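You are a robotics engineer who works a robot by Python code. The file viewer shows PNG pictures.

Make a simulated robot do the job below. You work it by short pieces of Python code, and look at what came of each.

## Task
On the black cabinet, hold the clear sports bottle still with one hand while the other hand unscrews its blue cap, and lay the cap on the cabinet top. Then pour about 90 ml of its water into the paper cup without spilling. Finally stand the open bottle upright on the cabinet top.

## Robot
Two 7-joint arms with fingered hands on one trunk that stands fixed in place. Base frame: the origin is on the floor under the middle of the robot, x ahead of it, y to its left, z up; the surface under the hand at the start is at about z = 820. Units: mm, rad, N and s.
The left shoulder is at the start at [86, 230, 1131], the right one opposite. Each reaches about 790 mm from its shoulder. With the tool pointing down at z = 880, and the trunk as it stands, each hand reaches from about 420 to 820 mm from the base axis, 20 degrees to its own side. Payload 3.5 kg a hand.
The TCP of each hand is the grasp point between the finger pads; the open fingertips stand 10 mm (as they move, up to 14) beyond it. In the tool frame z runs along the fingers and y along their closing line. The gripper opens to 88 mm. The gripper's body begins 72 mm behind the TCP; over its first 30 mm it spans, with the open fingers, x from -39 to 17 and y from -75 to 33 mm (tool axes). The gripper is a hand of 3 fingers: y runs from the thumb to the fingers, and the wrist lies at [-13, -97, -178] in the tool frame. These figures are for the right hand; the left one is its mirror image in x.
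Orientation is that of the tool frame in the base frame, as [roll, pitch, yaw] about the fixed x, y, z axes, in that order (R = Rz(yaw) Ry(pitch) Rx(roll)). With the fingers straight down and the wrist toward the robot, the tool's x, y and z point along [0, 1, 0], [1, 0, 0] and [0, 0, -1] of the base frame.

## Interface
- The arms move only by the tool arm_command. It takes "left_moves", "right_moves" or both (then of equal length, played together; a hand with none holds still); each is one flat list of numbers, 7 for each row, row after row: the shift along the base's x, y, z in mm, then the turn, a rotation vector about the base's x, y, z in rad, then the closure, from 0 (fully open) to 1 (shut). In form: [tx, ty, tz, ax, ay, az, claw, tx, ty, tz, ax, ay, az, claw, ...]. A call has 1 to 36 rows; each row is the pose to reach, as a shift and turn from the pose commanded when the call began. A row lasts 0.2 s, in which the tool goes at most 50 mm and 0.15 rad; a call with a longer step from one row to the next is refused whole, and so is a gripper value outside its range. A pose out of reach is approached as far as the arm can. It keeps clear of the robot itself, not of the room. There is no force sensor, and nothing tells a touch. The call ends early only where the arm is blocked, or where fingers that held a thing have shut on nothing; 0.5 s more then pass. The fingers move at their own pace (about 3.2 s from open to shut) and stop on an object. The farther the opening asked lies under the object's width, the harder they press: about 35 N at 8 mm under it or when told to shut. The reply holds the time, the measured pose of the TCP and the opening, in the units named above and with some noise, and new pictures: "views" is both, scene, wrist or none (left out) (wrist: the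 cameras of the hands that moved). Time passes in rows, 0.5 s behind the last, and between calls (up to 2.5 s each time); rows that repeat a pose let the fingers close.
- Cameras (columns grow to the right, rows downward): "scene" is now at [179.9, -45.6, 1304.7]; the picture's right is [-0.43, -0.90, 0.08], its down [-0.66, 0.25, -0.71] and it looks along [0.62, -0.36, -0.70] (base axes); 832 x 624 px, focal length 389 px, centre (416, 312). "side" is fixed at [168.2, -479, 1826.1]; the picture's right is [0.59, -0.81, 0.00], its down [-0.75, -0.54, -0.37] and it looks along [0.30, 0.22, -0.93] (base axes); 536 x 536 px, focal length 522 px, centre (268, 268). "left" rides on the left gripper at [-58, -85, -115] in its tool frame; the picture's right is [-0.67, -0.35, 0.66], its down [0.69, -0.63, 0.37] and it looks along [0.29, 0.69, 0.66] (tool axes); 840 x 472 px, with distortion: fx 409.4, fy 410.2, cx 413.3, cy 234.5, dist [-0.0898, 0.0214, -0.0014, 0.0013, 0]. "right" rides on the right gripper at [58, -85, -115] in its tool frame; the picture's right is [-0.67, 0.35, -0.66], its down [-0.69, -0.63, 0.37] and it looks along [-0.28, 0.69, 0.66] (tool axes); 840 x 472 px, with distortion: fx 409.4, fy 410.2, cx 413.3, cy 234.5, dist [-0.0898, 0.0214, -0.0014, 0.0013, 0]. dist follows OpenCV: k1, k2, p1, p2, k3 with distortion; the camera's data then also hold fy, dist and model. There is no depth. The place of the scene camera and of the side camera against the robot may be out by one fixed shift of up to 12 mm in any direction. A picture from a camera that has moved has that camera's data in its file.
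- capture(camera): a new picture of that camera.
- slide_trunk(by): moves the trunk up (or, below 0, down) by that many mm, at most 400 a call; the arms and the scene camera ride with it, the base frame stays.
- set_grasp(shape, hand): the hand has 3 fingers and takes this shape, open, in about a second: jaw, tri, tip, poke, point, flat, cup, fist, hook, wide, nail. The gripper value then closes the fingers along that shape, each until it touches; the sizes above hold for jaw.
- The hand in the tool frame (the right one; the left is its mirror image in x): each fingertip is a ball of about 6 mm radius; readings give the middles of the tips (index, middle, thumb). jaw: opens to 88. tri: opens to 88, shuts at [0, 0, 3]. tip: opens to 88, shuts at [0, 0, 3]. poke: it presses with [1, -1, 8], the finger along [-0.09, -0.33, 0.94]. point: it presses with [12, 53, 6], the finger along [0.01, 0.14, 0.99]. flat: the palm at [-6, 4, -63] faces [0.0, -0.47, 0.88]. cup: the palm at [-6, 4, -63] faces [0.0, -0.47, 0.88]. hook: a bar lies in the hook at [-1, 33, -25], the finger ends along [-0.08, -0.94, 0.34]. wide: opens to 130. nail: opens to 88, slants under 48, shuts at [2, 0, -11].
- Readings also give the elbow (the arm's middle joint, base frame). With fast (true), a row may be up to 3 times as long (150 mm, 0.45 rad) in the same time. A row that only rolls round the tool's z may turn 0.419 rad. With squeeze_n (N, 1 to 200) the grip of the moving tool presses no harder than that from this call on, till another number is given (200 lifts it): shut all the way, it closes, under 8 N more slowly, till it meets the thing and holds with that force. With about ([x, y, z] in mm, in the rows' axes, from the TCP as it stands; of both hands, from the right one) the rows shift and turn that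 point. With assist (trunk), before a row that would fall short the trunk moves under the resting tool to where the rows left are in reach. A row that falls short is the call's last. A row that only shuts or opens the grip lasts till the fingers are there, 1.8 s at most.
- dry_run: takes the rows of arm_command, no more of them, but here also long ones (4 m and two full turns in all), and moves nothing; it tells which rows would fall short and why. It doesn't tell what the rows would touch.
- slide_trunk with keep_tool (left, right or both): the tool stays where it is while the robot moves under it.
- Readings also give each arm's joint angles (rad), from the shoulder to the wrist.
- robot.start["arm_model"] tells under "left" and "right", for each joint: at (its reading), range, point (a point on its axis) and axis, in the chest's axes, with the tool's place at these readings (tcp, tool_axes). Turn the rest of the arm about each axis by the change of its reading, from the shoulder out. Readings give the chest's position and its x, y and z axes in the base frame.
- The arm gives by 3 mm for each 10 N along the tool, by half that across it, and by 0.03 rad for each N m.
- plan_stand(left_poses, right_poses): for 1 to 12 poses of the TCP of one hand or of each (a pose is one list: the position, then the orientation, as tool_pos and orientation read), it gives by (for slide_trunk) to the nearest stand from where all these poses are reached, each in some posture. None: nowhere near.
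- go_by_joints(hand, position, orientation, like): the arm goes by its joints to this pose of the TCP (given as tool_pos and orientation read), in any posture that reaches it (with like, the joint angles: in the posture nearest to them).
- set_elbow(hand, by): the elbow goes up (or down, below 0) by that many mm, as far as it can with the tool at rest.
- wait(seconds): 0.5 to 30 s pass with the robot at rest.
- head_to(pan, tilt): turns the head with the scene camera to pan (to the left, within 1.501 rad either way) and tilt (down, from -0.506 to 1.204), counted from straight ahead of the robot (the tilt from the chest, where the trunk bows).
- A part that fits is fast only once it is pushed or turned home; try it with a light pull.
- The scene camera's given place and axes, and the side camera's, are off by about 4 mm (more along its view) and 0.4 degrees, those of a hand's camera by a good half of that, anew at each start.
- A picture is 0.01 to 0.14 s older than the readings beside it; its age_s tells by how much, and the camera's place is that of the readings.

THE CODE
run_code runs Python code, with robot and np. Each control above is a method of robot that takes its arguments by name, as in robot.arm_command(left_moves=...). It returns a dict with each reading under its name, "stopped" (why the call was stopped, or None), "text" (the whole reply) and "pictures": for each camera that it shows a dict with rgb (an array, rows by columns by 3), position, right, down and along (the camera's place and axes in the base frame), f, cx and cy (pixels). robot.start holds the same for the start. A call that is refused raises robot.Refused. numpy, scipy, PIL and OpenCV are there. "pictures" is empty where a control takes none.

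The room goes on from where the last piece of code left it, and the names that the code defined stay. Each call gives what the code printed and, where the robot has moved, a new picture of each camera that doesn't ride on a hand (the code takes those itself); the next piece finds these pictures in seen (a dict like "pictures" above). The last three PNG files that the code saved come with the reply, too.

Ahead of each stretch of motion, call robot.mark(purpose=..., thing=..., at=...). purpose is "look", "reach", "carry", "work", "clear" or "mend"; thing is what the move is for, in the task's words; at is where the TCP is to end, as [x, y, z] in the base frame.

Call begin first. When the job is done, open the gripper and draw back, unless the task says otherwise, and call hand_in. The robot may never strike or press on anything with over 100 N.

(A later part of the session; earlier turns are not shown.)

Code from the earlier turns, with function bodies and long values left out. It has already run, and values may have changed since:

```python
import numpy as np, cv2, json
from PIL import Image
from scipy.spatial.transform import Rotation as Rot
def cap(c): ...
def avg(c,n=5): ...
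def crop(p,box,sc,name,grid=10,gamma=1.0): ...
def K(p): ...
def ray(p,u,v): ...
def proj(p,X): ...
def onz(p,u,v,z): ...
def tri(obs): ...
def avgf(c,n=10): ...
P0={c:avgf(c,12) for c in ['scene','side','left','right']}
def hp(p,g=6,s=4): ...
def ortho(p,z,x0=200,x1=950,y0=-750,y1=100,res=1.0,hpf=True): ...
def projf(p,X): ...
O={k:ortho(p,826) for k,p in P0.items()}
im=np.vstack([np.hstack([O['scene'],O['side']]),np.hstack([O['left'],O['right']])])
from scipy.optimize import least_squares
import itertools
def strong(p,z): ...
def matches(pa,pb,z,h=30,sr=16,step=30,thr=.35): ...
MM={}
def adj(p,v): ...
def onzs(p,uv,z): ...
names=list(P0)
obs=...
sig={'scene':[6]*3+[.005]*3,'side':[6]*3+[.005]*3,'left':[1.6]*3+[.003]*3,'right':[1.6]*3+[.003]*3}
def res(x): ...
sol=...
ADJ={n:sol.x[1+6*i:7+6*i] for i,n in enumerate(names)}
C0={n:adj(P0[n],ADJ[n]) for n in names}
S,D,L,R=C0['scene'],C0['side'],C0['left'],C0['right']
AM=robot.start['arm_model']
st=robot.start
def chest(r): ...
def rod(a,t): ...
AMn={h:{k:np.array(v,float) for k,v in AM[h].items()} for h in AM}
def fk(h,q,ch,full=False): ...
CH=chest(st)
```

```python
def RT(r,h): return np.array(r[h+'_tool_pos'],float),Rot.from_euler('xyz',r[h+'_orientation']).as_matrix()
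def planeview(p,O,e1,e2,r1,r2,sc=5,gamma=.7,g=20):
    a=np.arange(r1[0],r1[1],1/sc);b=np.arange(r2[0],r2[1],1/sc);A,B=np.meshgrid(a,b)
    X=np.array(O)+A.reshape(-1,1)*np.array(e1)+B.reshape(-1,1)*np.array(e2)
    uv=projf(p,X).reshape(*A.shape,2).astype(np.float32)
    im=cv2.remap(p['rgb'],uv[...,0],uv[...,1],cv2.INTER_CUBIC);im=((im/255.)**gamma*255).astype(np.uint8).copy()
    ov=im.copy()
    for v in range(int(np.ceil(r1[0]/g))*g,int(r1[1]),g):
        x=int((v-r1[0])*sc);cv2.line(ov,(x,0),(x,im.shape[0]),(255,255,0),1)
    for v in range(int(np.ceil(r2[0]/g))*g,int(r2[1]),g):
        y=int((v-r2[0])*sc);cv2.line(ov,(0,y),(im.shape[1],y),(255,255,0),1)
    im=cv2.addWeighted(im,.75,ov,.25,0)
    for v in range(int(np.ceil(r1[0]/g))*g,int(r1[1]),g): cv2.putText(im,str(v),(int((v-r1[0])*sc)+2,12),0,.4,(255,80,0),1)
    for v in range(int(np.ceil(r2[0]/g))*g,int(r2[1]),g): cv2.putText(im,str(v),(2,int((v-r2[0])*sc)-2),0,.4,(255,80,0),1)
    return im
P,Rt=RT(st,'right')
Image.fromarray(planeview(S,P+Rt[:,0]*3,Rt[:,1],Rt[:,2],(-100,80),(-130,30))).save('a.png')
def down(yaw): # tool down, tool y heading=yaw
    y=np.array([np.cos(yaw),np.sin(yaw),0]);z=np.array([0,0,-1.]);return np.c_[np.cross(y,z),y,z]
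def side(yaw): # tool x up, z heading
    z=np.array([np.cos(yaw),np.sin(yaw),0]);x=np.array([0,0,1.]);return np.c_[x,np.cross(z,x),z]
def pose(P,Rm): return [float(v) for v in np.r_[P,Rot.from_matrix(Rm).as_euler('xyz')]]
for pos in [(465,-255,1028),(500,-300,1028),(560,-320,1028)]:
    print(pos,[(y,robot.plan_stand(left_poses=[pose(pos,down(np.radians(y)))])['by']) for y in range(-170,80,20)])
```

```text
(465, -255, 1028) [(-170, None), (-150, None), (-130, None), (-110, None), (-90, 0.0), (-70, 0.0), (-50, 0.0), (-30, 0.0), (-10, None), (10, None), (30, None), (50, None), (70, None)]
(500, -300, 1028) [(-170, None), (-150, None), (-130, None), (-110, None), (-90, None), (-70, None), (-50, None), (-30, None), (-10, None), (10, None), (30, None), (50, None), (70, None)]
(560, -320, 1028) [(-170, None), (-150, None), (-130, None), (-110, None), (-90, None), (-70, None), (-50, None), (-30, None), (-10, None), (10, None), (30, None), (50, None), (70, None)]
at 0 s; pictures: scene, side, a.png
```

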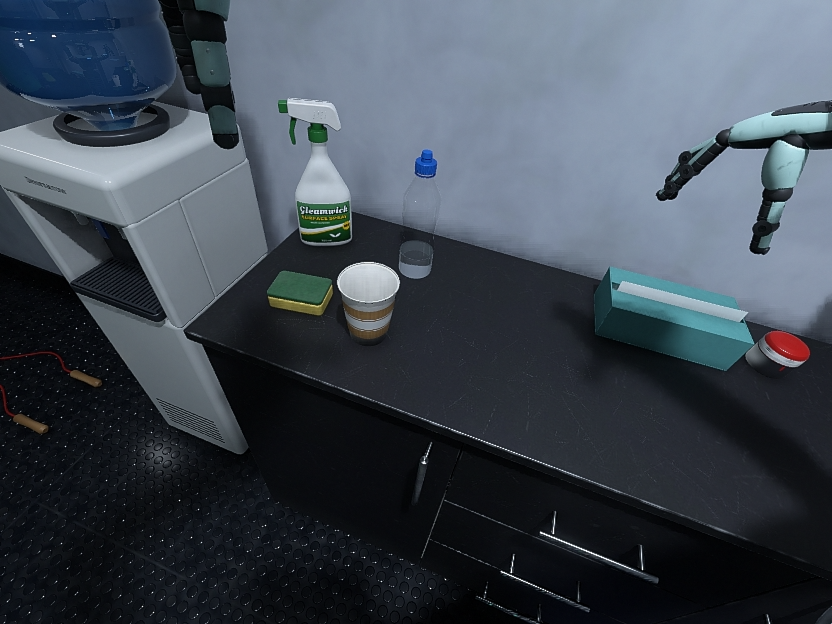

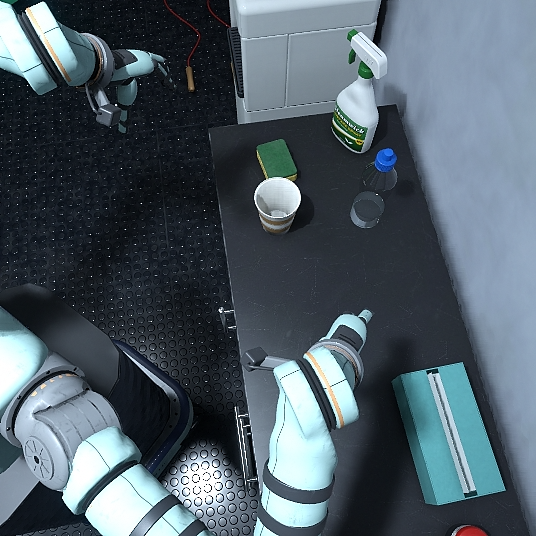

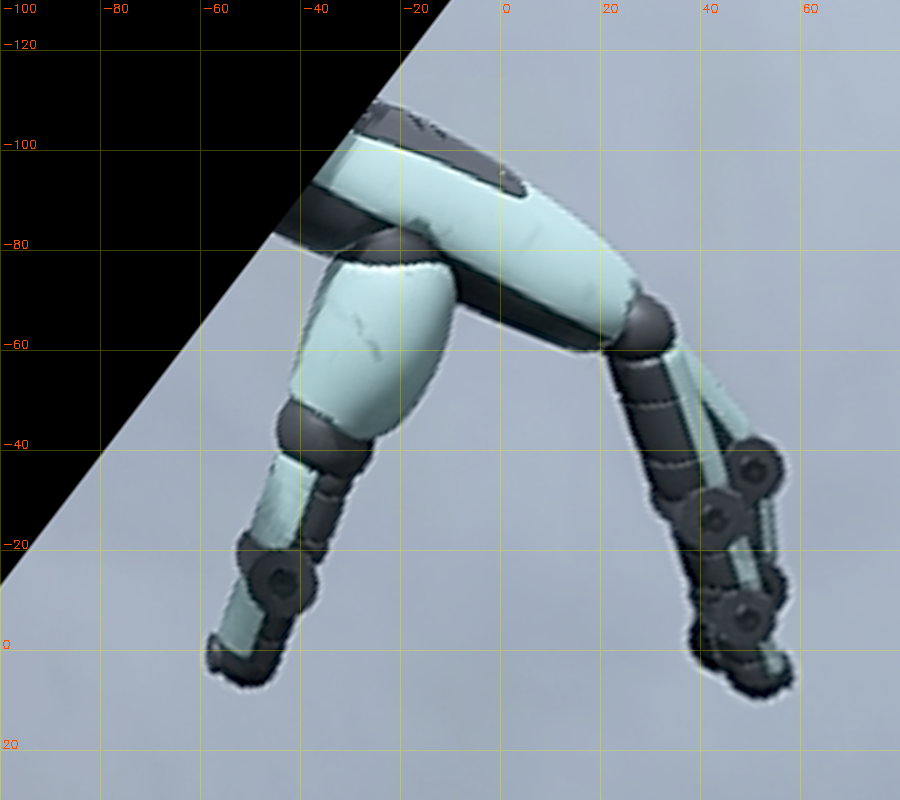

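```python
from scipy.ndimage import map_coordinates
def circ(c,r,n=90,a0=0,a1=2*np.pi):
    t=np.linspace(a0,a1,n,endpoint=False);return np.c_[c[0]+r*np.cos(t),c[1]+r*np.sin(t),np.full(n,c[2])]
def axisview(p,c,zr,w=50,sc=5,**k):
    d=np.array(c[:2])-p['position'][:2];d/=np.linalg.norm(d);e=np.array([d[1],-d[0],0])
    return planeview(p,[c[0],c[1],0],e,[0,0,-1],(-w,w),(-zr[1],-zr[0]),sc=sc,**k)
B0=np.array([716.8,-337.0])
ims=[axisview(hp(p,5),B0,(790,1070),45,4.5,gamma=1,g=10) for p in (S,R,L)]
Image.fromarray(np.hstack(ims)).save('a.png')
ims=[planeview(p,[0,0,819],[1,0,0],[0,1,0],(540,790),(-390,-140),sc=3,g=20) for p in (S,D,L,R)]
Image.fromarray(np.vstack([np.hstack(ims[:2]),np.hstack(ims[2:])])).save('b.png')
ims=[axisview(p,B0,(990,1070),30,10,gamma=1,g=10) for p in (S,R)]
Image.fromarray(np.hstack(ims)).save('c.png')
```

```text
at 0 s; pictures: a.png, b.png, c.png
```

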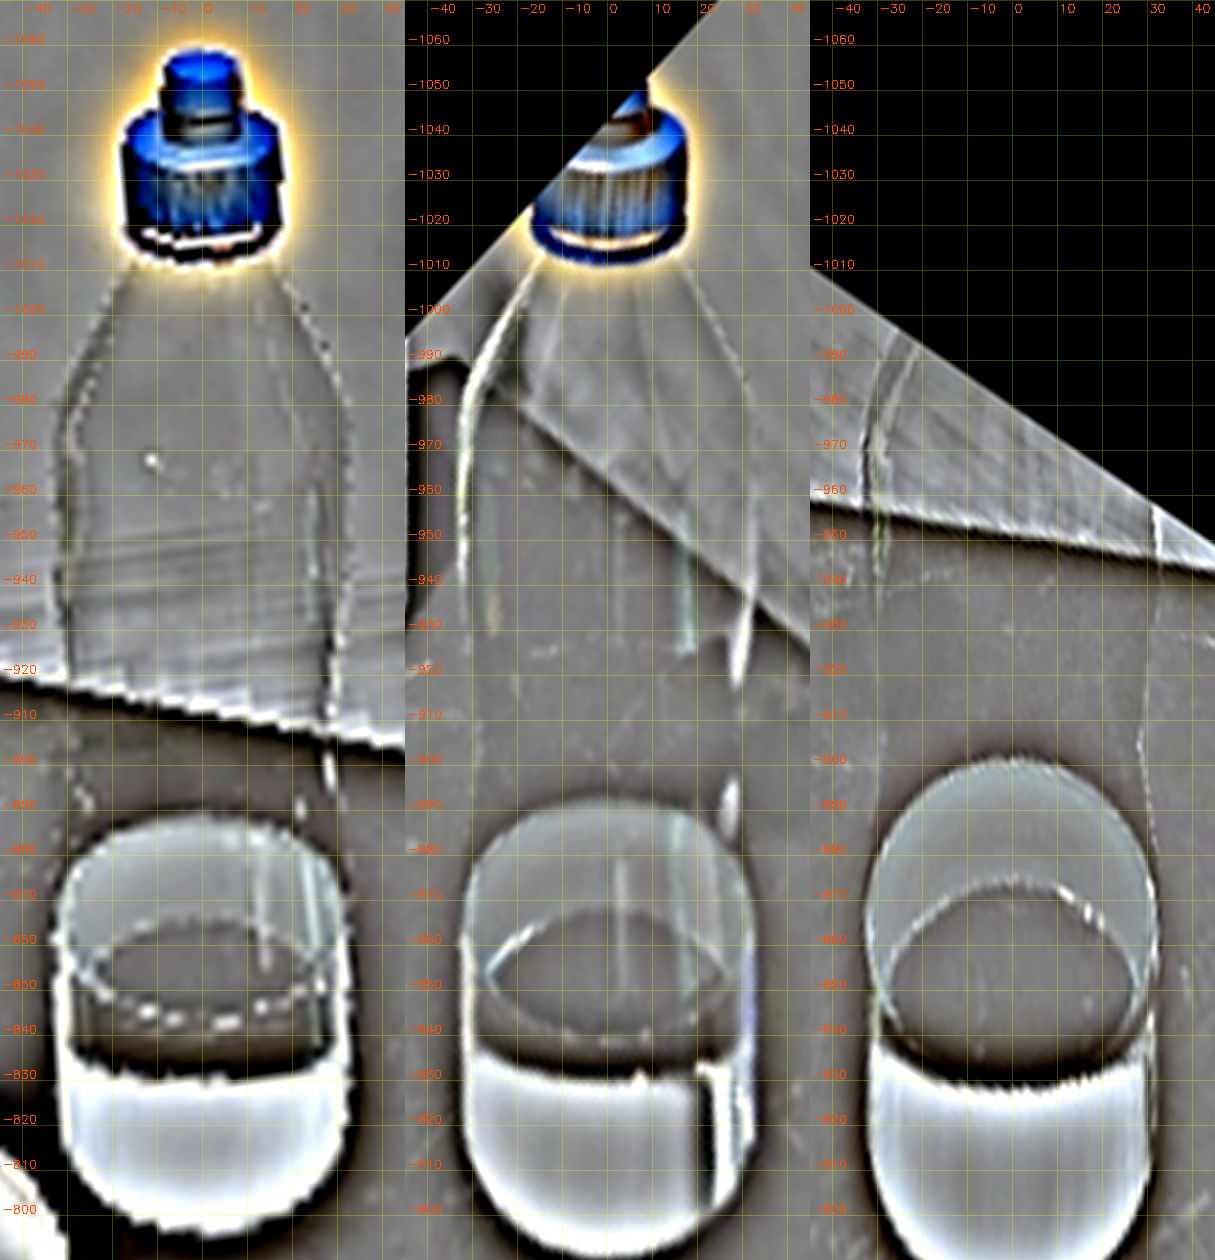

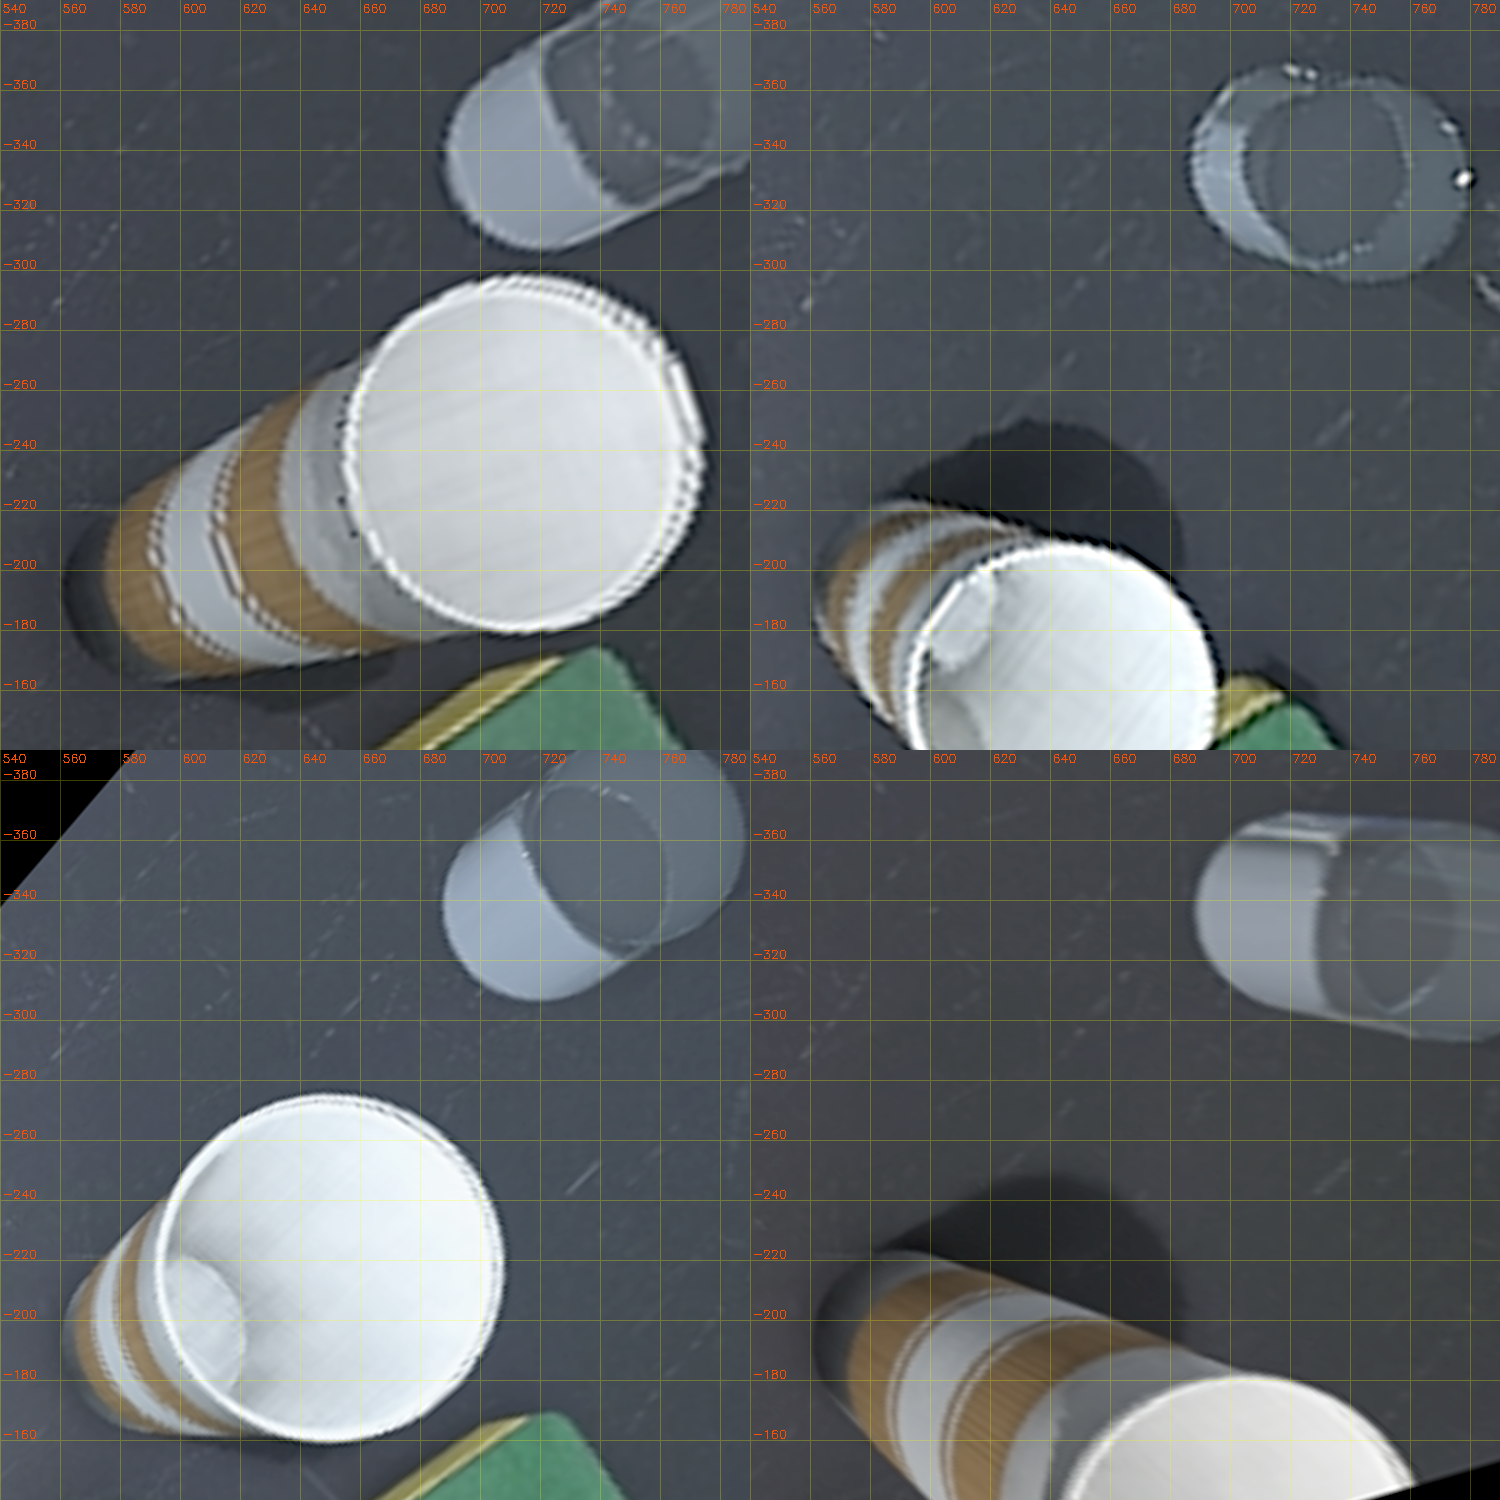

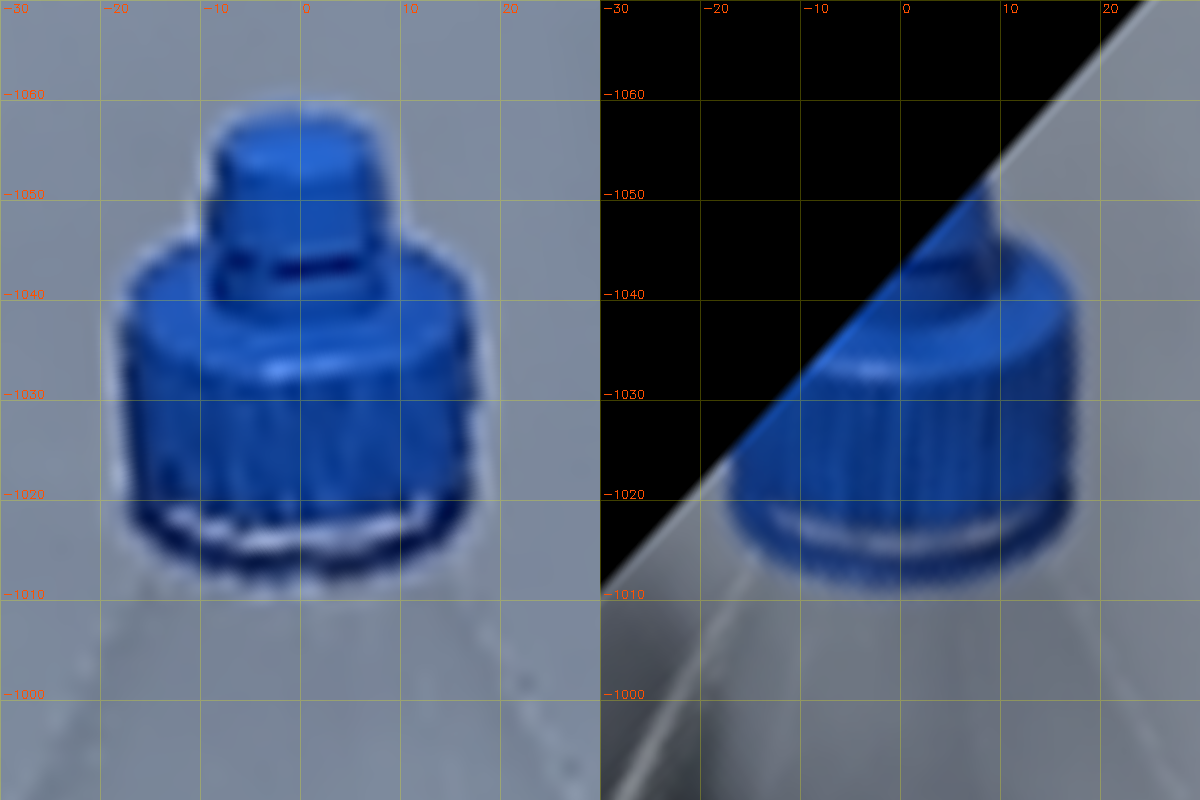

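```python
from scipy.spatial.transform import Slerp
def ik(h,q,P,Rm,ch,it=40,w=None):
    q=np.array(q,float);rg=AMn[h]['range']
    for _ in range(it):
        p,r,pts,axs=fk(h,q,ch,True)
        e=np.r_[(P-p)/200,Rot.from_matrix(Rm@r.T).as_rotvec()]
        if np.linalg.norm(e)<1e-4:break
        J=np.vstack([np.cross(axs,p-pts).T/200,axs.T])
        W=np.diag(np.clip(np.minimum(q-rg[:,0],rg[:,1]-q)/.4,.05,1))
        dq=W@J.T@np.linalg.solve(J@W@J.T+1e-3*np.eye(6),e);dq*=min(1,.2/np.abs(dq).max())
        q=np.clip(q+dq,rg[:,0],rg[:,1])
    return q,np.linalg.norm(e),pts
def rows_from(P0_,R0_,poses):
    out=[]
    for P,Rm,c in poses: out+=list(np.array(P)-P0_)+list(Rot.from_matrix(Rm@R0_.T).as_rotvec())+[c]
    return [float(v) for v in out]
def lin(Pa,Ra,Pb,Rb,n,ca=0,cb=None):
    cb=ca if cb is None else cb
    sl=Slerp([0,1],Rot.from_matrix([Ra,Rb]));return [(np.array(Pa)+(np.array(Pb)-Pa)*t,sl(t).as_matrix(),ca+(cb-ca)*t) for t in np.arange(1,n+1)/n]
def sim(h,q,poses,ch,every=3):
    for i,(P,Rm,c) in enumerate(poses):
        q,e,pts=ik(h,q,P,Rm,ch)
        if i%every==every-1 or i==len(poses)-1: print(i,P.round(0),q.round(2),round(e,3),'elb',pts[3].round(0),'wr',pts[5].round(0))
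    return q
rad=np.radians
PR,RR=RT(st,'right');PL,RL=RT(st,'left')
for yaw in (25,40,55):
    Rg=side(rad(yaw));G=np.r_[B0,907]+Rg[:,2]*10;pre=G-Rg[:,2]*80
    Rh=side(rad(yaw+20));H=np.array([462,-246,907])+Rh[:,2]*10
    ps=lin(PR,RR,pre,Rg,15)+lin(pre,Rg,G,Rg,3)+lin(G,Rg,H,Rh,9)
    print(yaw);sim('right',st['right_joint angles'],ps,CH)
    d=robot.dry_run(right_moves=rows_from(PR,RR,ps));print(d)
```

```text
25
2 [ 413. -437. 1086.] [-0.49  1.49  1.12  2.06  1.99 -1.38  1.03] 0.0 elb [  30. -541. 1117.] wr [ 282. -475. 1237.]
5 [ 473. -419. 1041.] [-0.39  1.47  0.76  2.09  1.55 -0.87  1.29] 0.0 elb [  39. -542. 1098.] wr [ 311. -468. 1154.]
8 [ 533. -402.  997.] [-0.03  1.33  0.25  2.07  0.89 -0.67  1.85] 0.0 elb [  76. -535. 1031.] wr [ 347. -445. 1065.]
11 [ 593. -384.  952.] [ 0.24  0.81  0.11  1.93  0.45 -0.68  2.  ] 0.0 elb [ 122. -455.  894.] wr [ 393. -406.  976.]
14 [ 653. -367.  907.] [ 0.42  0.3   0.22  1.63 -0.02 -0.41  2.03] 0.0 elb [ 173. -324.  828.] wr [ 451. -354.  894.]
17 [ 726. -333.  907.] [ 0.67  0.21  0.27  1.33 -0.19 -0.31  1.99] 0.0 elb [ 242. -284.  852.] wr [ 524. -320.  894.]
20 [ 640. -301.  907.] [ 0.38  0.27  0.12  1.73  0.01 -0.44  2.02] 0.0 elb [ 160. -315.  821.] wr [ 438. -312.  894.]
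23 [ 555. -270.  907.] [ 0.13  0.34  0.03  2.03  0.11 -0.46  2.03] 0.0 elb [  81. -339.  815.] wr [ 355. -305.  894.]
26 [ 469. -239.  907.] [-0.13  0.4  -0.03  2.27  0.14 -0.4   2.01] 0.0 elb [   2. -357.  829.] wr [ 275. -296.  894.]
{'stopped': None, 'text': 'every row is in reach\nright fingertips at the last pose, as now bent (base frame): [[505.0, -271.0, 914.0], [506.0, -271.0, 900.0], [434.0, -201.0, 909.0]]', 'every row is in reach': '', 'right fingertips at the last pose, as now bent (base frame)': [[505.0, -271.0, 914.0], [506.0, -271.0, 900.0], [434.0, -201.0, 909.0]], 'pictures': {}}
40
2 [ 415. -440. 1086.] [-0.48  1.52  1.1   2.    2.07 -1.38  0.95] 0.0 elb [  35. -541. 1123.] wr [ 291. -486. 1240.]
5 [ 477. -425. 1041.] [-0.39  1.53  0.74  1.97  1.83 -0.85  1.01] 0.0 elb [  48. -542. 1110.] wr [ 327. -493. 1160.]
8 [ 539. -411.  997.] [-0.1   1.59  0.17  1.9   1.37 -0.3   1.37] 0.0 elb [  86. -542. 1105.] wr [ 366. -485. 1072.]
11 [ 601. -396.  952.] [ 0.26  1.08 -0.01  1.74  0.97 -0.35  1.59] 0.0 elb [ 127. -501.  958.] wr [ 411. -461.  981.]
14 [ 663. -382.  907.] [ 0.43  0.67  0.01  1.45  0.76 -0.16  1.55] 0.0 elb [ 178. -417.  878.] wr [ 465. -422.  894.]
17 [ 724. -331.  907.] [ 0.64  0.52 -0.01  1.24  0.67 -0.16  1.49] 0.0 elb [ 239. -367.  880.] wr [ 526. -371.  894.]
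20 [ 639. -299.  907.] [ 0.38  0.55  0.    1.64  0.72 -0.27  1.54] 0.0 elb [ 163. -389.  853.] wr [ 446. -362.  894.]
23 [ 553. -268.  907.] [ 0.14  0.62 -0.02  1.93  0.77 -0.27  1.56] 0.0 elb [  91. -412.  852.] wr [ 369. -353.  894.]
26 [ 467. -237.  907.] [-0.1   0.7  -0.05  2.17  0.8  -0.18  1.53] 0.0 elb [  23. -435.  873.] wr [ 294. -343.  894.]
{'stopped': None, 'text': 'every row is in reach\nright fingertips at the last pose, as now bent (base frame): [[510.0, -259.0, 914.0], [511.0, -258.0, 900.0], [424.0, -210.0, 909.0]]', 'every row is in reach': '', 'right fingertips at the last pose, as now bent (base frame)': [[510.0, -259.0, 914.0], [511.0, -258.0, 900.0], [424.0, -210.0, 909.0]], 'pictures': {}}
55
2 [ 417. -442. 1086.] [-0.49  1.55  1.09  1.94  2.15 -1.39  0.87] 0.0 elb [  41. -541. 1130.] wr [ 302. -496. 1244.]
5 [ 482. -430. 1041.] [-0.37  1.61  0.69  1.84  2.12 -0.87  0.76] 0.0 elb [  62. -541. 1128.] wr [ 346. -515. 1166.]
8 [ 547. -418.  997.] [ 0.1   1.58  0.02  1.71  2.28 -0.46  0.53] 0.0 elb [ 106. -540. 1101.] wr [ 392. -520. 1078.]
11 [ 612. -406.  952.] [ 0.39  1.2  -0.16  1.49  2.26 -0.4   0.44] 0.0 elb [ 154. -512.  995.] wr [ 441. -510.  986.]
14 [ 677. -394.  907.] [ 0.57  0.76 -0.    1.13  2.37 -0.51  0.19] 0.0 elb [ 214. -429.  909.] wr [ 495. -484.  894.]
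17 [ 723. -329.  907.] [ 0.72  0.66 -0.11  1.05  2.27 -0.39  0.16] 0.0 elb [ 255. -394.  912.] wr [ 541. -419.  894.]
20 [ 637. -298.  907.] [ 0.45  0.79 -0.17  1.47  2.26 -0.3   0.28] 0.0 elb [ 181. -439.  900.] wr [ 467. -409.  894.]
23 [ 551. -267.  907.] [ 0.21  0.85 -0.13  1.78  2.28 -0.29  0.29] 0.0 elb [ 115. -461.  898.] wr [ 395. -397.  894.]
26 [ 465. -236.  907.] [-0.02  0.85 -0.06  2.02  2.3  -0.35  0.26] 0.0 elb [  50. -466.  900.] wr [ 325. -383.  894.]
{'stopped': None, 'text': 'every row is in reach\nright fingertips at the last pose, as now bent (base frame): [[512.0, -246.0, 914.0], [513.0, -245.0, 900.0], [416.0, -221.0, 909.0]]', 'every row is in reach': '', 'right fingertips at the last pose, as now bent (base frame)': [[512.0, -246.0, 914.0], [513.0, -245.0, 900.0], [416.0, -221.0, 909.0]], 'pictures': {}}
at 0 s; pictures: scene, side
```

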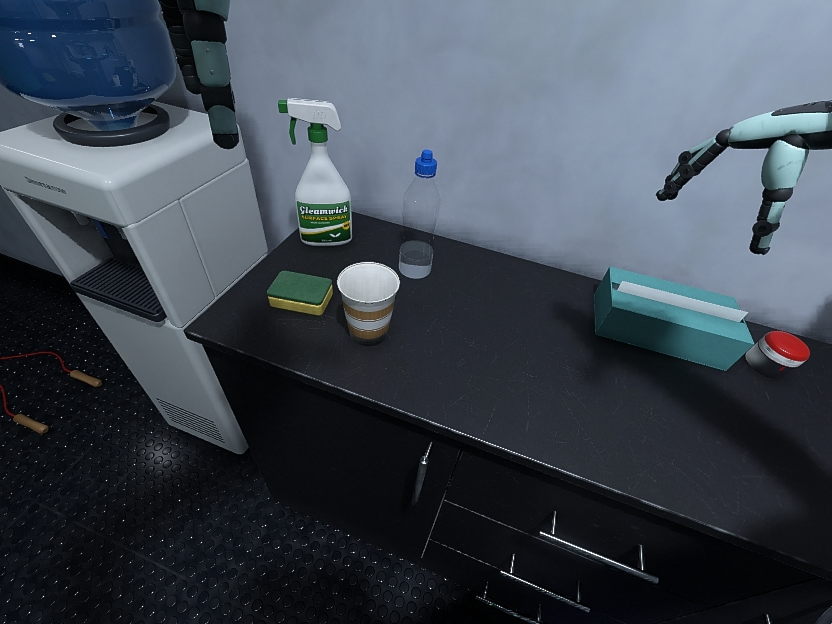

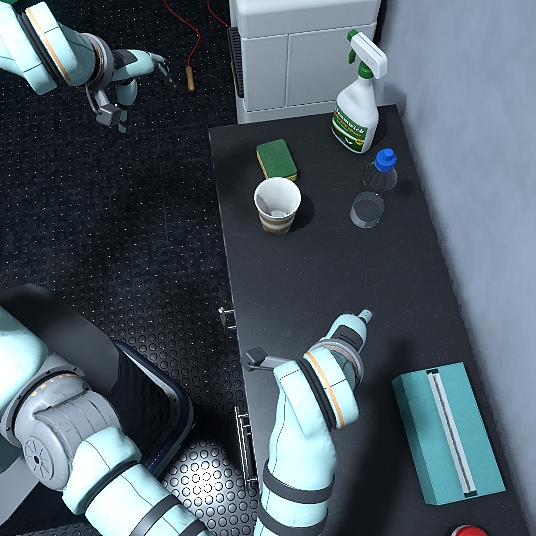

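```python
def sidet(yaw,beta):
    Rm=side(yaw);return Rm@rod(np.array([0,1.,0]),-beta)
print(sidet(0,.3))
def ik_elb(h,q,P,Rm,ch,ez):
    q,e,pts=ik(h,q,P,Rm,ch,100)
    for _ in range(200):
        p,r,pts,axs=fk(h,q,ch,True)
        J=np.vstack([np.cross(axs,p-pts).T/200,axs.T]);n=np.linalg.svd(J)[2][-1]
        g=sum(np.cross(axs[i],pts[3]-pts[i])[2]*n[i] for i in range(3))
        er=ez-pts[3][2]
        if abs(er)<1:break
        q,e,pts=ik(h,q+n*np.clip(er/g,-.05,.05),P,Rm,ch)
    return q,e,pts
CUP=np.array([589.5,-193.3,929.8])
beta=rad(18)
for yaw in (20,30):
    Rg=sidet(rad(yaw),beta);G=np.r_[B0,906]+Rg[:,2]*6;pre=G-Rg[:,2]*90
    ps=lin(PR,RR,pre,Rg,15)
    print(yaw);q=sim('right',st['right_joint angles'],ps,CH)
    q,e,pts=ik_elb('right',q,pre,Rg,CH,1000);print('like',q,e,pts[3])
    Rh=sidet(rad(yaw+15),beta);H=np.array([462,-246,906])+Rh[:,2]*6
    q=sim('right',q,lin(pre,Rg,G,Rg,3)+lin(G,Rg,H,Rh,9),CH)
    for ph in (70,90):
        # pour: mouth heading ph
        Ru=sidet(rad(ph-50),beta);d=np.array([np.cos(rad(ph)),np.sin(rad(ph)),0]);ax=np.cross([0,0,1],d)
        ps=[]
        for t in (40,60,80,100):
            Q=rod(ax,rad(t));ps.append((CUP+[0,0,30]-d*15-Q@np.array([0,0,132.]),Q@Ru,1))
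        print('pour',ph);q2=sim('right',q,lin(H,Rh,ps[0][0],ps[0][1],6),CH,10);sim('right',q2,ps[1:],CH,1)
```

```text
[[ 0.296  0.     0.955]
 [ 0.    -1.     0.   ]
 [ 0.955  0.    -0.296]]
20
2 [ 411. -436. 1091.] [-0.52  1.54  1.16  2.07  1.98 -1.44  1.11] 0.0 elb [  34. -540. 1129.] wr [ 284. -462. 1248.]
5 [ 468. -418. 1051.] [-0.49  1.58  0.88  2.12  1.55 -1.02  1.46] 0.0 elb [  48. -541. 1131.] wr [ 314. -446. 1181.]
8 [ 526. -400. 1012.] [-0.29  1.77  0.37  2.11  0.85 -0.74  2.29] 0.0 elb [  92. -535. 1161.] wr [ 350. -418. 1110.]
11 [ 584. -382.  972.] [ 0.4   1.39 -0.29  2.05  0.53 -1.03  2.66] 0.0 elb [ 147. -528. 1046.] wr [ 393. -379. 1041.]
14 [ 642. -364.  932.] [ 0.52  0.94 -0.31  1.84  0.2  -1.15  2.84] 0.0 elb [ 193. -463.  935.] wr [ 446. -332.  975.]
like [ 0.575  1.053 -0.452  1.843  0.211 -1.171  3.002] 1.1794512860346447e-05 [ 199.445 -479.765  964.611]
2 [ 722. -335.  904.] [ 0.83  0.87 -0.63  1.46  0.09 -1.03  3.  ] 0.0 elb [ 267. -427.  957.] wr [ 526. -303.  947.]
5 [ 637. -304.  904.] [ 0.58  0.95 -0.53  1.86  0.11 -1.17  3.  ] 0.0 elb [ 207. -459.  939.] wr [ 439. -290.  947.]
8 [ 552. -274.  904.] [ 0.35  0.98 -0.46  2.18  0.08 -1.25  3.  ] 0.0 elb [ 149. -477.  928.] wr [ 353. -276.  947.]
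11 [ 467. -243.  904.] [ 0.12  1.   -0.44  2.45 -0.03 -1.29  3.  ] 0.0 elb [  90. -486.  925.] wr [ 269. -263.  947.]
pour 70
5 [ 555. -287.  859.] [ 0.68  1.01 -0.92  2.08  0.22 -1.9   2.93] 0.0 elb [ 221. -462.  955.] wr [ 372. -221.  915.]
0 [ 545. -315.  894.] [ 0.85  1.16 -1.07  2.16  0.42 -2.11  2.8 ] 0.0 elb [ 238. -479. 1009.] wr [ 368. -231.  947.]
1 [ 540. -330.  937.] [ 1.    1.23 -1.15  2.23  0.57 -2.26  2.57] 0.0 elb [ 251. -483. 1046.] wr [ 369. -229.  981.]
2 [ 540. -330.  983.] [ 1.13  1.24 -1.19  2.26  0.66 -2.39  2.28] 0.0 elb [ 265. -477. 1068.] wr [ 373. -217. 1012.]
pour 90
5 [ 590. -293.  859.] [ 0.82  1.25 -1.12  1.98 -0.03 -1.25  2.87] 0.0 elb [ 222. -495. 1026.] wr [ 395. -294.  915.]
0 [ 590. -323.  894.] [ 1.02  1.37 -1.3   2.05  0.05 -1.37  2.67] 0.0 elb [ 229. -501. 1074.] wr [ 395. -304.  947.]
1 [ 590. -338.  937.] [ 1.14  1.43 -1.35  2.11  0.11 -1.46  2.38] 0.0 elb [ 229. -503. 1102.] wr [ 395. -302.  981.]
2 [ 590. -338.  983.] [ 1.25  1.46 -1.39  2.16  0.16 -1.55  2.05] 0.0 elb [ 233. -501. 1121.] wr [ 395. -290. 1012.]
30
2 [ 412. -439. 1091.] [-0.51  1.55  1.15  2.04  2.03 -1.44  1.05] 0.0 elb [  37. -540. 1131.] wr [ 289. -470. 1250.]
5 [ 471. -423. 1051.] [-0.48  1.59  0.87  2.05  1.68 -0.99  1.28] 0.0 elb [  50. -541. 1132.] wr [ 322. -463. 1184.]
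8 [ 530. -408. 1012.] [-0.33  1.76  0.41  2.01  1.05 -0.56  1.95] 0.0 elb [  90. -536. 1160.] wr [ 359. -445. 1114.]
11 [ 589. -392.  972.] [ 0.35  1.44 -0.24  1.95  0.61 -0.73  2.42] 0.0 elb [ 138. -533. 1059.] wr [ 400. -417. 1043.]
14 [ 648. -377.  932.] [ 0.47  0.99 -0.24  1.76  0.29 -0.82  2.58] 0.0 elb [ 180. -476.  944.] wr [ 449. -380.  975.]
like [ 0.58   1.198 -0.513  1.766  0.187 -0.812  2.941] 2.8870396545965457e-07 [ 190.064 -501.01  1000.   ]
2 [ 722. -334.  904.] [ 0.84  0.97 -0.69  1.44  0.1  -0.76  2.91] 0.0 elb [ 260. -447.  976.] wr [ 523. -337.  947.]
5 [ 637. -303.  904.] [ 0.58  1.07 -0.57  1.84  0.1  -0.88  2.94] 0.0 elb [ 200. -481.  967.] wr [ 439. -323.  947.]
8 [ 551. -273.  904.] [ 0.33  1.12 -0.46  2.15  0.05 -0.95  2.96] 0.0 elb [ 142. -500.  963.] wr [ 356. -310.  947.]
11 [ 466. -242.  904.] [ 0.07  1.15 -0.39  2.41 -0.06 -0.98  2.97] 0.0 elb [  84. -510.  963.] wr [ 275. -296.  947.]
pour 70
5 [ 555. -287.  859.] [ 0.61  0.96 -0.82  2.07  0.15 -1.86  2.83] 0.0 elb [ 208. -457.  937.] wr [ 372. -221.  915.]
0 [ 545. -315.  894.] [ 0.71  1.09 -0.89  2.16  0.32 -2.04  2.64] 0.0 elb [ 222. -476.  979.] wr [ 368. -231.  947.]
1 [ 540. -330.  937.] [ 0.81  1.16 -0.92  2.22  0.43 -2.19  2.38] 0.0 elb [ 234. -481. 1008.] wr [ 369. -229.  981.]
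2 [ 540. -330.  983.] [ 0.95  1.18 -0.97  2.25  0.52 -2.32  2.09] 0.0 elb [ 253. -477. 1032.] wr [ 373. -217. 1012.]
pour 90
5 [ 590. -293.  859.] [ 0.7   1.2  -0.94  1.98 -0.05 -1.2   2.75] 0.0 elb [ 207. -494. 1002.] wr [ 395. -294.  915.]
0 [ 590. -323.  894.] [ 0.81  1.32 -1.03  2.04  0.03 -1.31  2.52] 0.0 elb [ 212. -504. 1043.] wr [ 395. -304.  947.]
1 [ 590. -338.  937.] [ 0.92  1.39 -1.08  2.1   0.09 -1.41  2.24] 0.0 elb [ 216. -508. 1072.] wr [ 395. -302.  981.]
2 [ 590. -338.  983.] [ 1.04  1.42 -1.13  2.16  0.14 -1.51  1.93] 0.0 elb [ 224. -506. 1093.] wr [ 395. -290. 1012.]
at 0 s; pictures: none, as the robot has not moved
```

```python
CMD={'right':(PR.copy(),RR.copy()),'left':(PL.copy(),RL.copy())}
LAST={'r':st}
def ease(n,a=.25):
    t=np.linspace(0,1,1001);v=np.minimum(1,np.minimum(t,1-t)/a+.05);s=np.cumsum(v);s=(s-s[0])/(s[-1]-s[0]);return np.interp(np.arange(1,n+1)/n,t,s)
def path(h,Pb,Rb,n,ca,cb=None,via=None,start=None):
    Pa,Ra=start or CMD[h];cb=ca if cb is None else cb
    sl=Slerp([0,1],Rot.from_matrix([Ra,Rb]));C=[np.array(Pa,float)]+[np.array(v,float) for v in (via or [])]+[np.array(Pb,float)]
    def bez(t):
        c=C
        while len(c)>1:c=[a+(b-a)*t for a,b in zip(c,c[1:])]
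        return c[0]
    return [(bez(t),sl(min(t,1)).as_matrix(),ca+(cb-ca)*t) for t in ease(n)]
def show(r,hs=('left','right')):
    print('t',r['clock'],'stopped',r['stopped'],'chest',r.get('chest position'))
    for h in hs:
        P,Rm=RT(r,h);print(h,P,'err',(P-CMD[h][0]).round(1),Rot.from_matrix(Rm@CMD[h][1].T).as_rotvec().round(3),'w',r[h+'_width'],'q',r[h+'_joint angles'],'elb',r[h+'_elbow'],'tips',r[h+'_fingertips'])
def go(left=None,right=None,dry=False,quiet=False,**kw):
    a={}
    for h,ps in(('left',left),('right',right)):
        if ps: a[h+'_moves']=rows_from(*CMD[h],ps)
    if dry: print(robot.dry_run(**a)['text']);return
    r=robot.arm_command(**a,**kw);LAST['r']=r
    for h,ps in(('left',left),('right',right)):
        if ps: CMD[h]=(np.array(ps[-1][0],float),ps[-1][1])
    if not quiet: show(r,[h for h,ps in(('left',left),('right',right)) if ps])
    extra=[l for l in r['text'].split('\n') if not l.startswith(('clock','left_','right_','trunk travel','chest','head pan'))]
    if extra: print(extra)
    return r
beta=rad(12);Rg=sidet(rad(33),beta);GZ=906
G=np.r_[B0,GZ]+Rg[:,2]*8
pre=G-Rg[:,2]*85+[0,0,15]
ps=path('right',pre,Rg,18,0,via=[pre-Rg[:,2]*110+[0,0,50]])
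sim('right',st['right_joint angles'],ps,CH)
go(right=ps,dry=True)
robot.mark(purpose='reach',thing='clear sports bottle',at=[float(v) for v in G])
r=go(right=ps)
R1=avgf('right',6);Image.fromarray(R1['rgb']).save('a.png')
```

```text
2 [ 387. -451. 1111.] [-0.53  1.57  1.27  1.99  2.18 -1.66  0.94] 0.0 elb [  38. -540. 1140.] wr [ 279. -475. 1282.]
5 [ 463. -441. 1066.] [-0.48  1.62  0.93  1.94  1.9  -1.11  1.01] 0.0 elb [  55. -540. 1141.] wr [ 328. -484. 1211.]
8 [ 533. -426. 1022.] [-0.46  1.81  0.54  1.87  1.5  -0.45  1.37] 0.0 elb [  92. -532. 1175.] wr [ 371. -477. 1133.]
11 [ 593. -408.  982.] [-1.15  2.09  1.08  1.77 -0.04 -0.36  3.  ] 0.442 elb [ 157. -505. 1205.] wr [ 417. -434. 1106.]
14 [ 638. -387.  949.] [-1.15  2.24  1.22  1.81  0.   -0.91  3.  ] 1.277 elb [ 198. -482. 1213.] wr [ 441. -352. 1132.]
17 [ 654. -378.  937.] [-1.15  2.3   1.28  1.84  0.11 -1.16  3.  ] 1.546 elb [ 214. -471. 1215.] wr [ 444. -315. 1142.]
every row is in reach
right fingertips at the last pose, as now bent (base frame): [[682.0, -416.0, 943.0], [681.0, -418.0, 929.0], [627.0, -334.0, 939.0]]
t 5.1 stopped None chest [30.3, -2.0, 1106.9]
right [ 653.1 -376.1  940. ] err [-0.5  1.9  3. ] [ 0.    -0.003 -0.003] w 87.7 q [0.442, 0.545, 0.183, 1.731, 0.504, -0.745, 1.838] elb [180.9, -386.5, 860.4] tips [[4.8, 49.1, 1.6], [-9.1, 49.2, 2.6], [0.6, -49.3, 0.9]]
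["right joints allow a turn about the tool's z of: [1.396, -5.76]"]
at 5 s; pictures: scene, side, a.png
```

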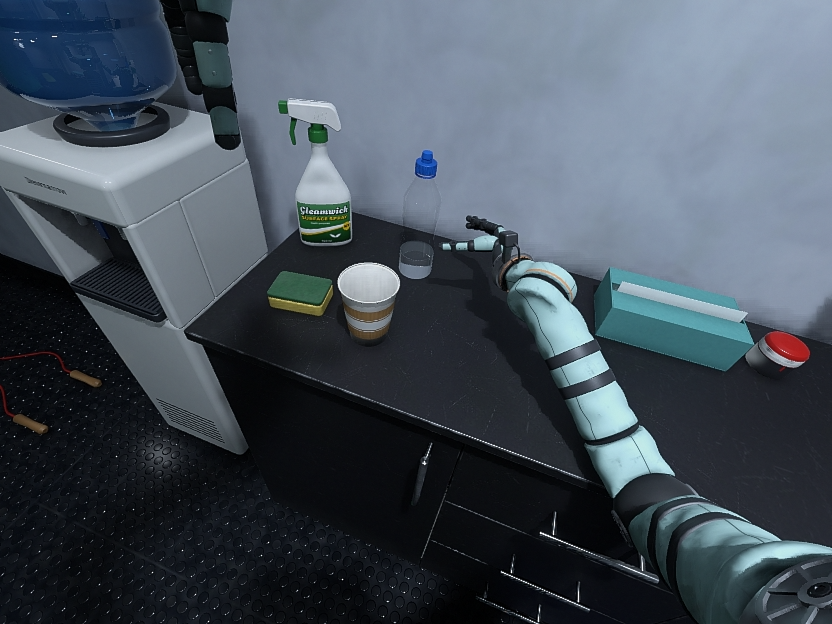

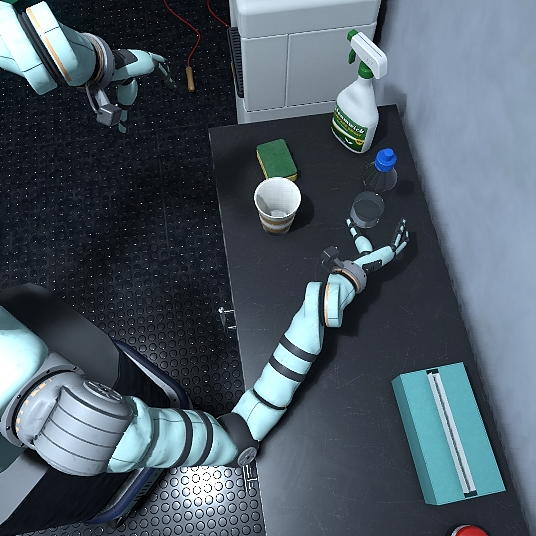

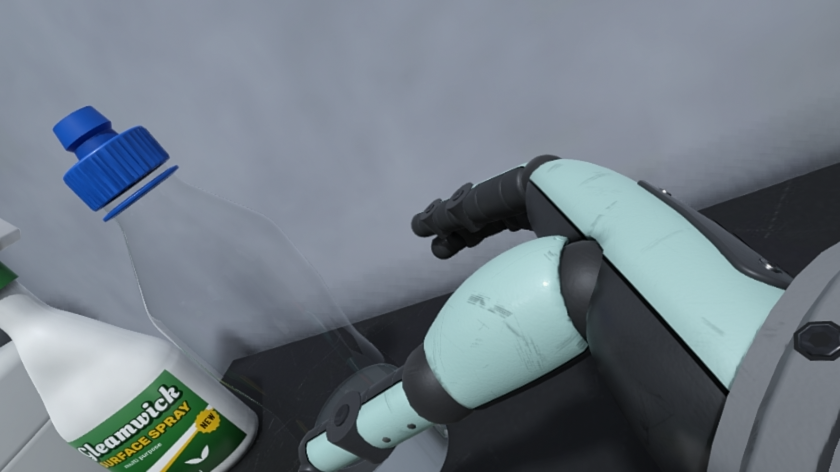

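```python
r=robot.set_elbow(hand='right',by=90);LAST['r']=r;show(r,['right'])
print(fk('right',r['right_joint angles'],chest(r))[0])
R1=avgf('right',10);S1=avgf('scene',4);D1=avgf('side',4)
ims=[axisview(R1,B0,(800,1070),45,4.5,gamma=1,g=10),axisview(hp(R1,6),B0,(800,1070),45,4.5,gamma=1,g=10)]
Image.fromarray(np.hstack(ims)).save('a.png')
Image.fromarray(axisview(R1,B0,(990,1070),30,10,gamma=.8,g=10)).save('b.png')
def tips(r,h):
    P,Rm=RT(r,h);return np.array(r[h+'_fingertips'])@Rm.T+P
def marks(p,X,box,sc,name=None,gamma=.8,col=(255,0,0),rr=3):
    im=crop(p,box,sc,None,gamma=gamma)
    for u,v in projf(p,X): cv2.circle(im,(int((u-box[0]+.5)*sc),int((v-box[1]+.5)*sc)),rr,col,-1)
    if name: Image.fromarray(im).save(name)
    return im
T=tips(r,'right')
Image.fromarray(np.hstack([marks(adj(S1,ADJ['scene']),T,(420,195,500,275),7),marks(adj(D1,ADJ['side']),T,(340,190,420,270),7),marks(R1,T,(260,192,540,472),2)])).save('c.png')
print(R1['position'],S1['position'],S1['along'])
```

```text
t 6.3 stopped None chest [30.1, -2.3, 1106.8]
right [ 652.9 -376.1  939.7] err [-0.7  1.9  2.7] [ 0.    -0.003 -0.003] w 87.7 q [0.463, 1.021, -0.269, 1.733, 0.136, -0.654, 2.714] elb [177.1, -481.9, 953.1] tips [[4.8, 49.1, 1.6], [-9.1, 49.2, 2.6], [0.6, -49.3, 0.9]]
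[ 649.959 -375.089  941.446]
[ 521.3 -359.3 1020. ] [ 180.5  -45.3 1305.2] [ 0.622 -0.359 -0.696]
at 6 s; pictures: scene, side, a.png, b.png, c.png
```

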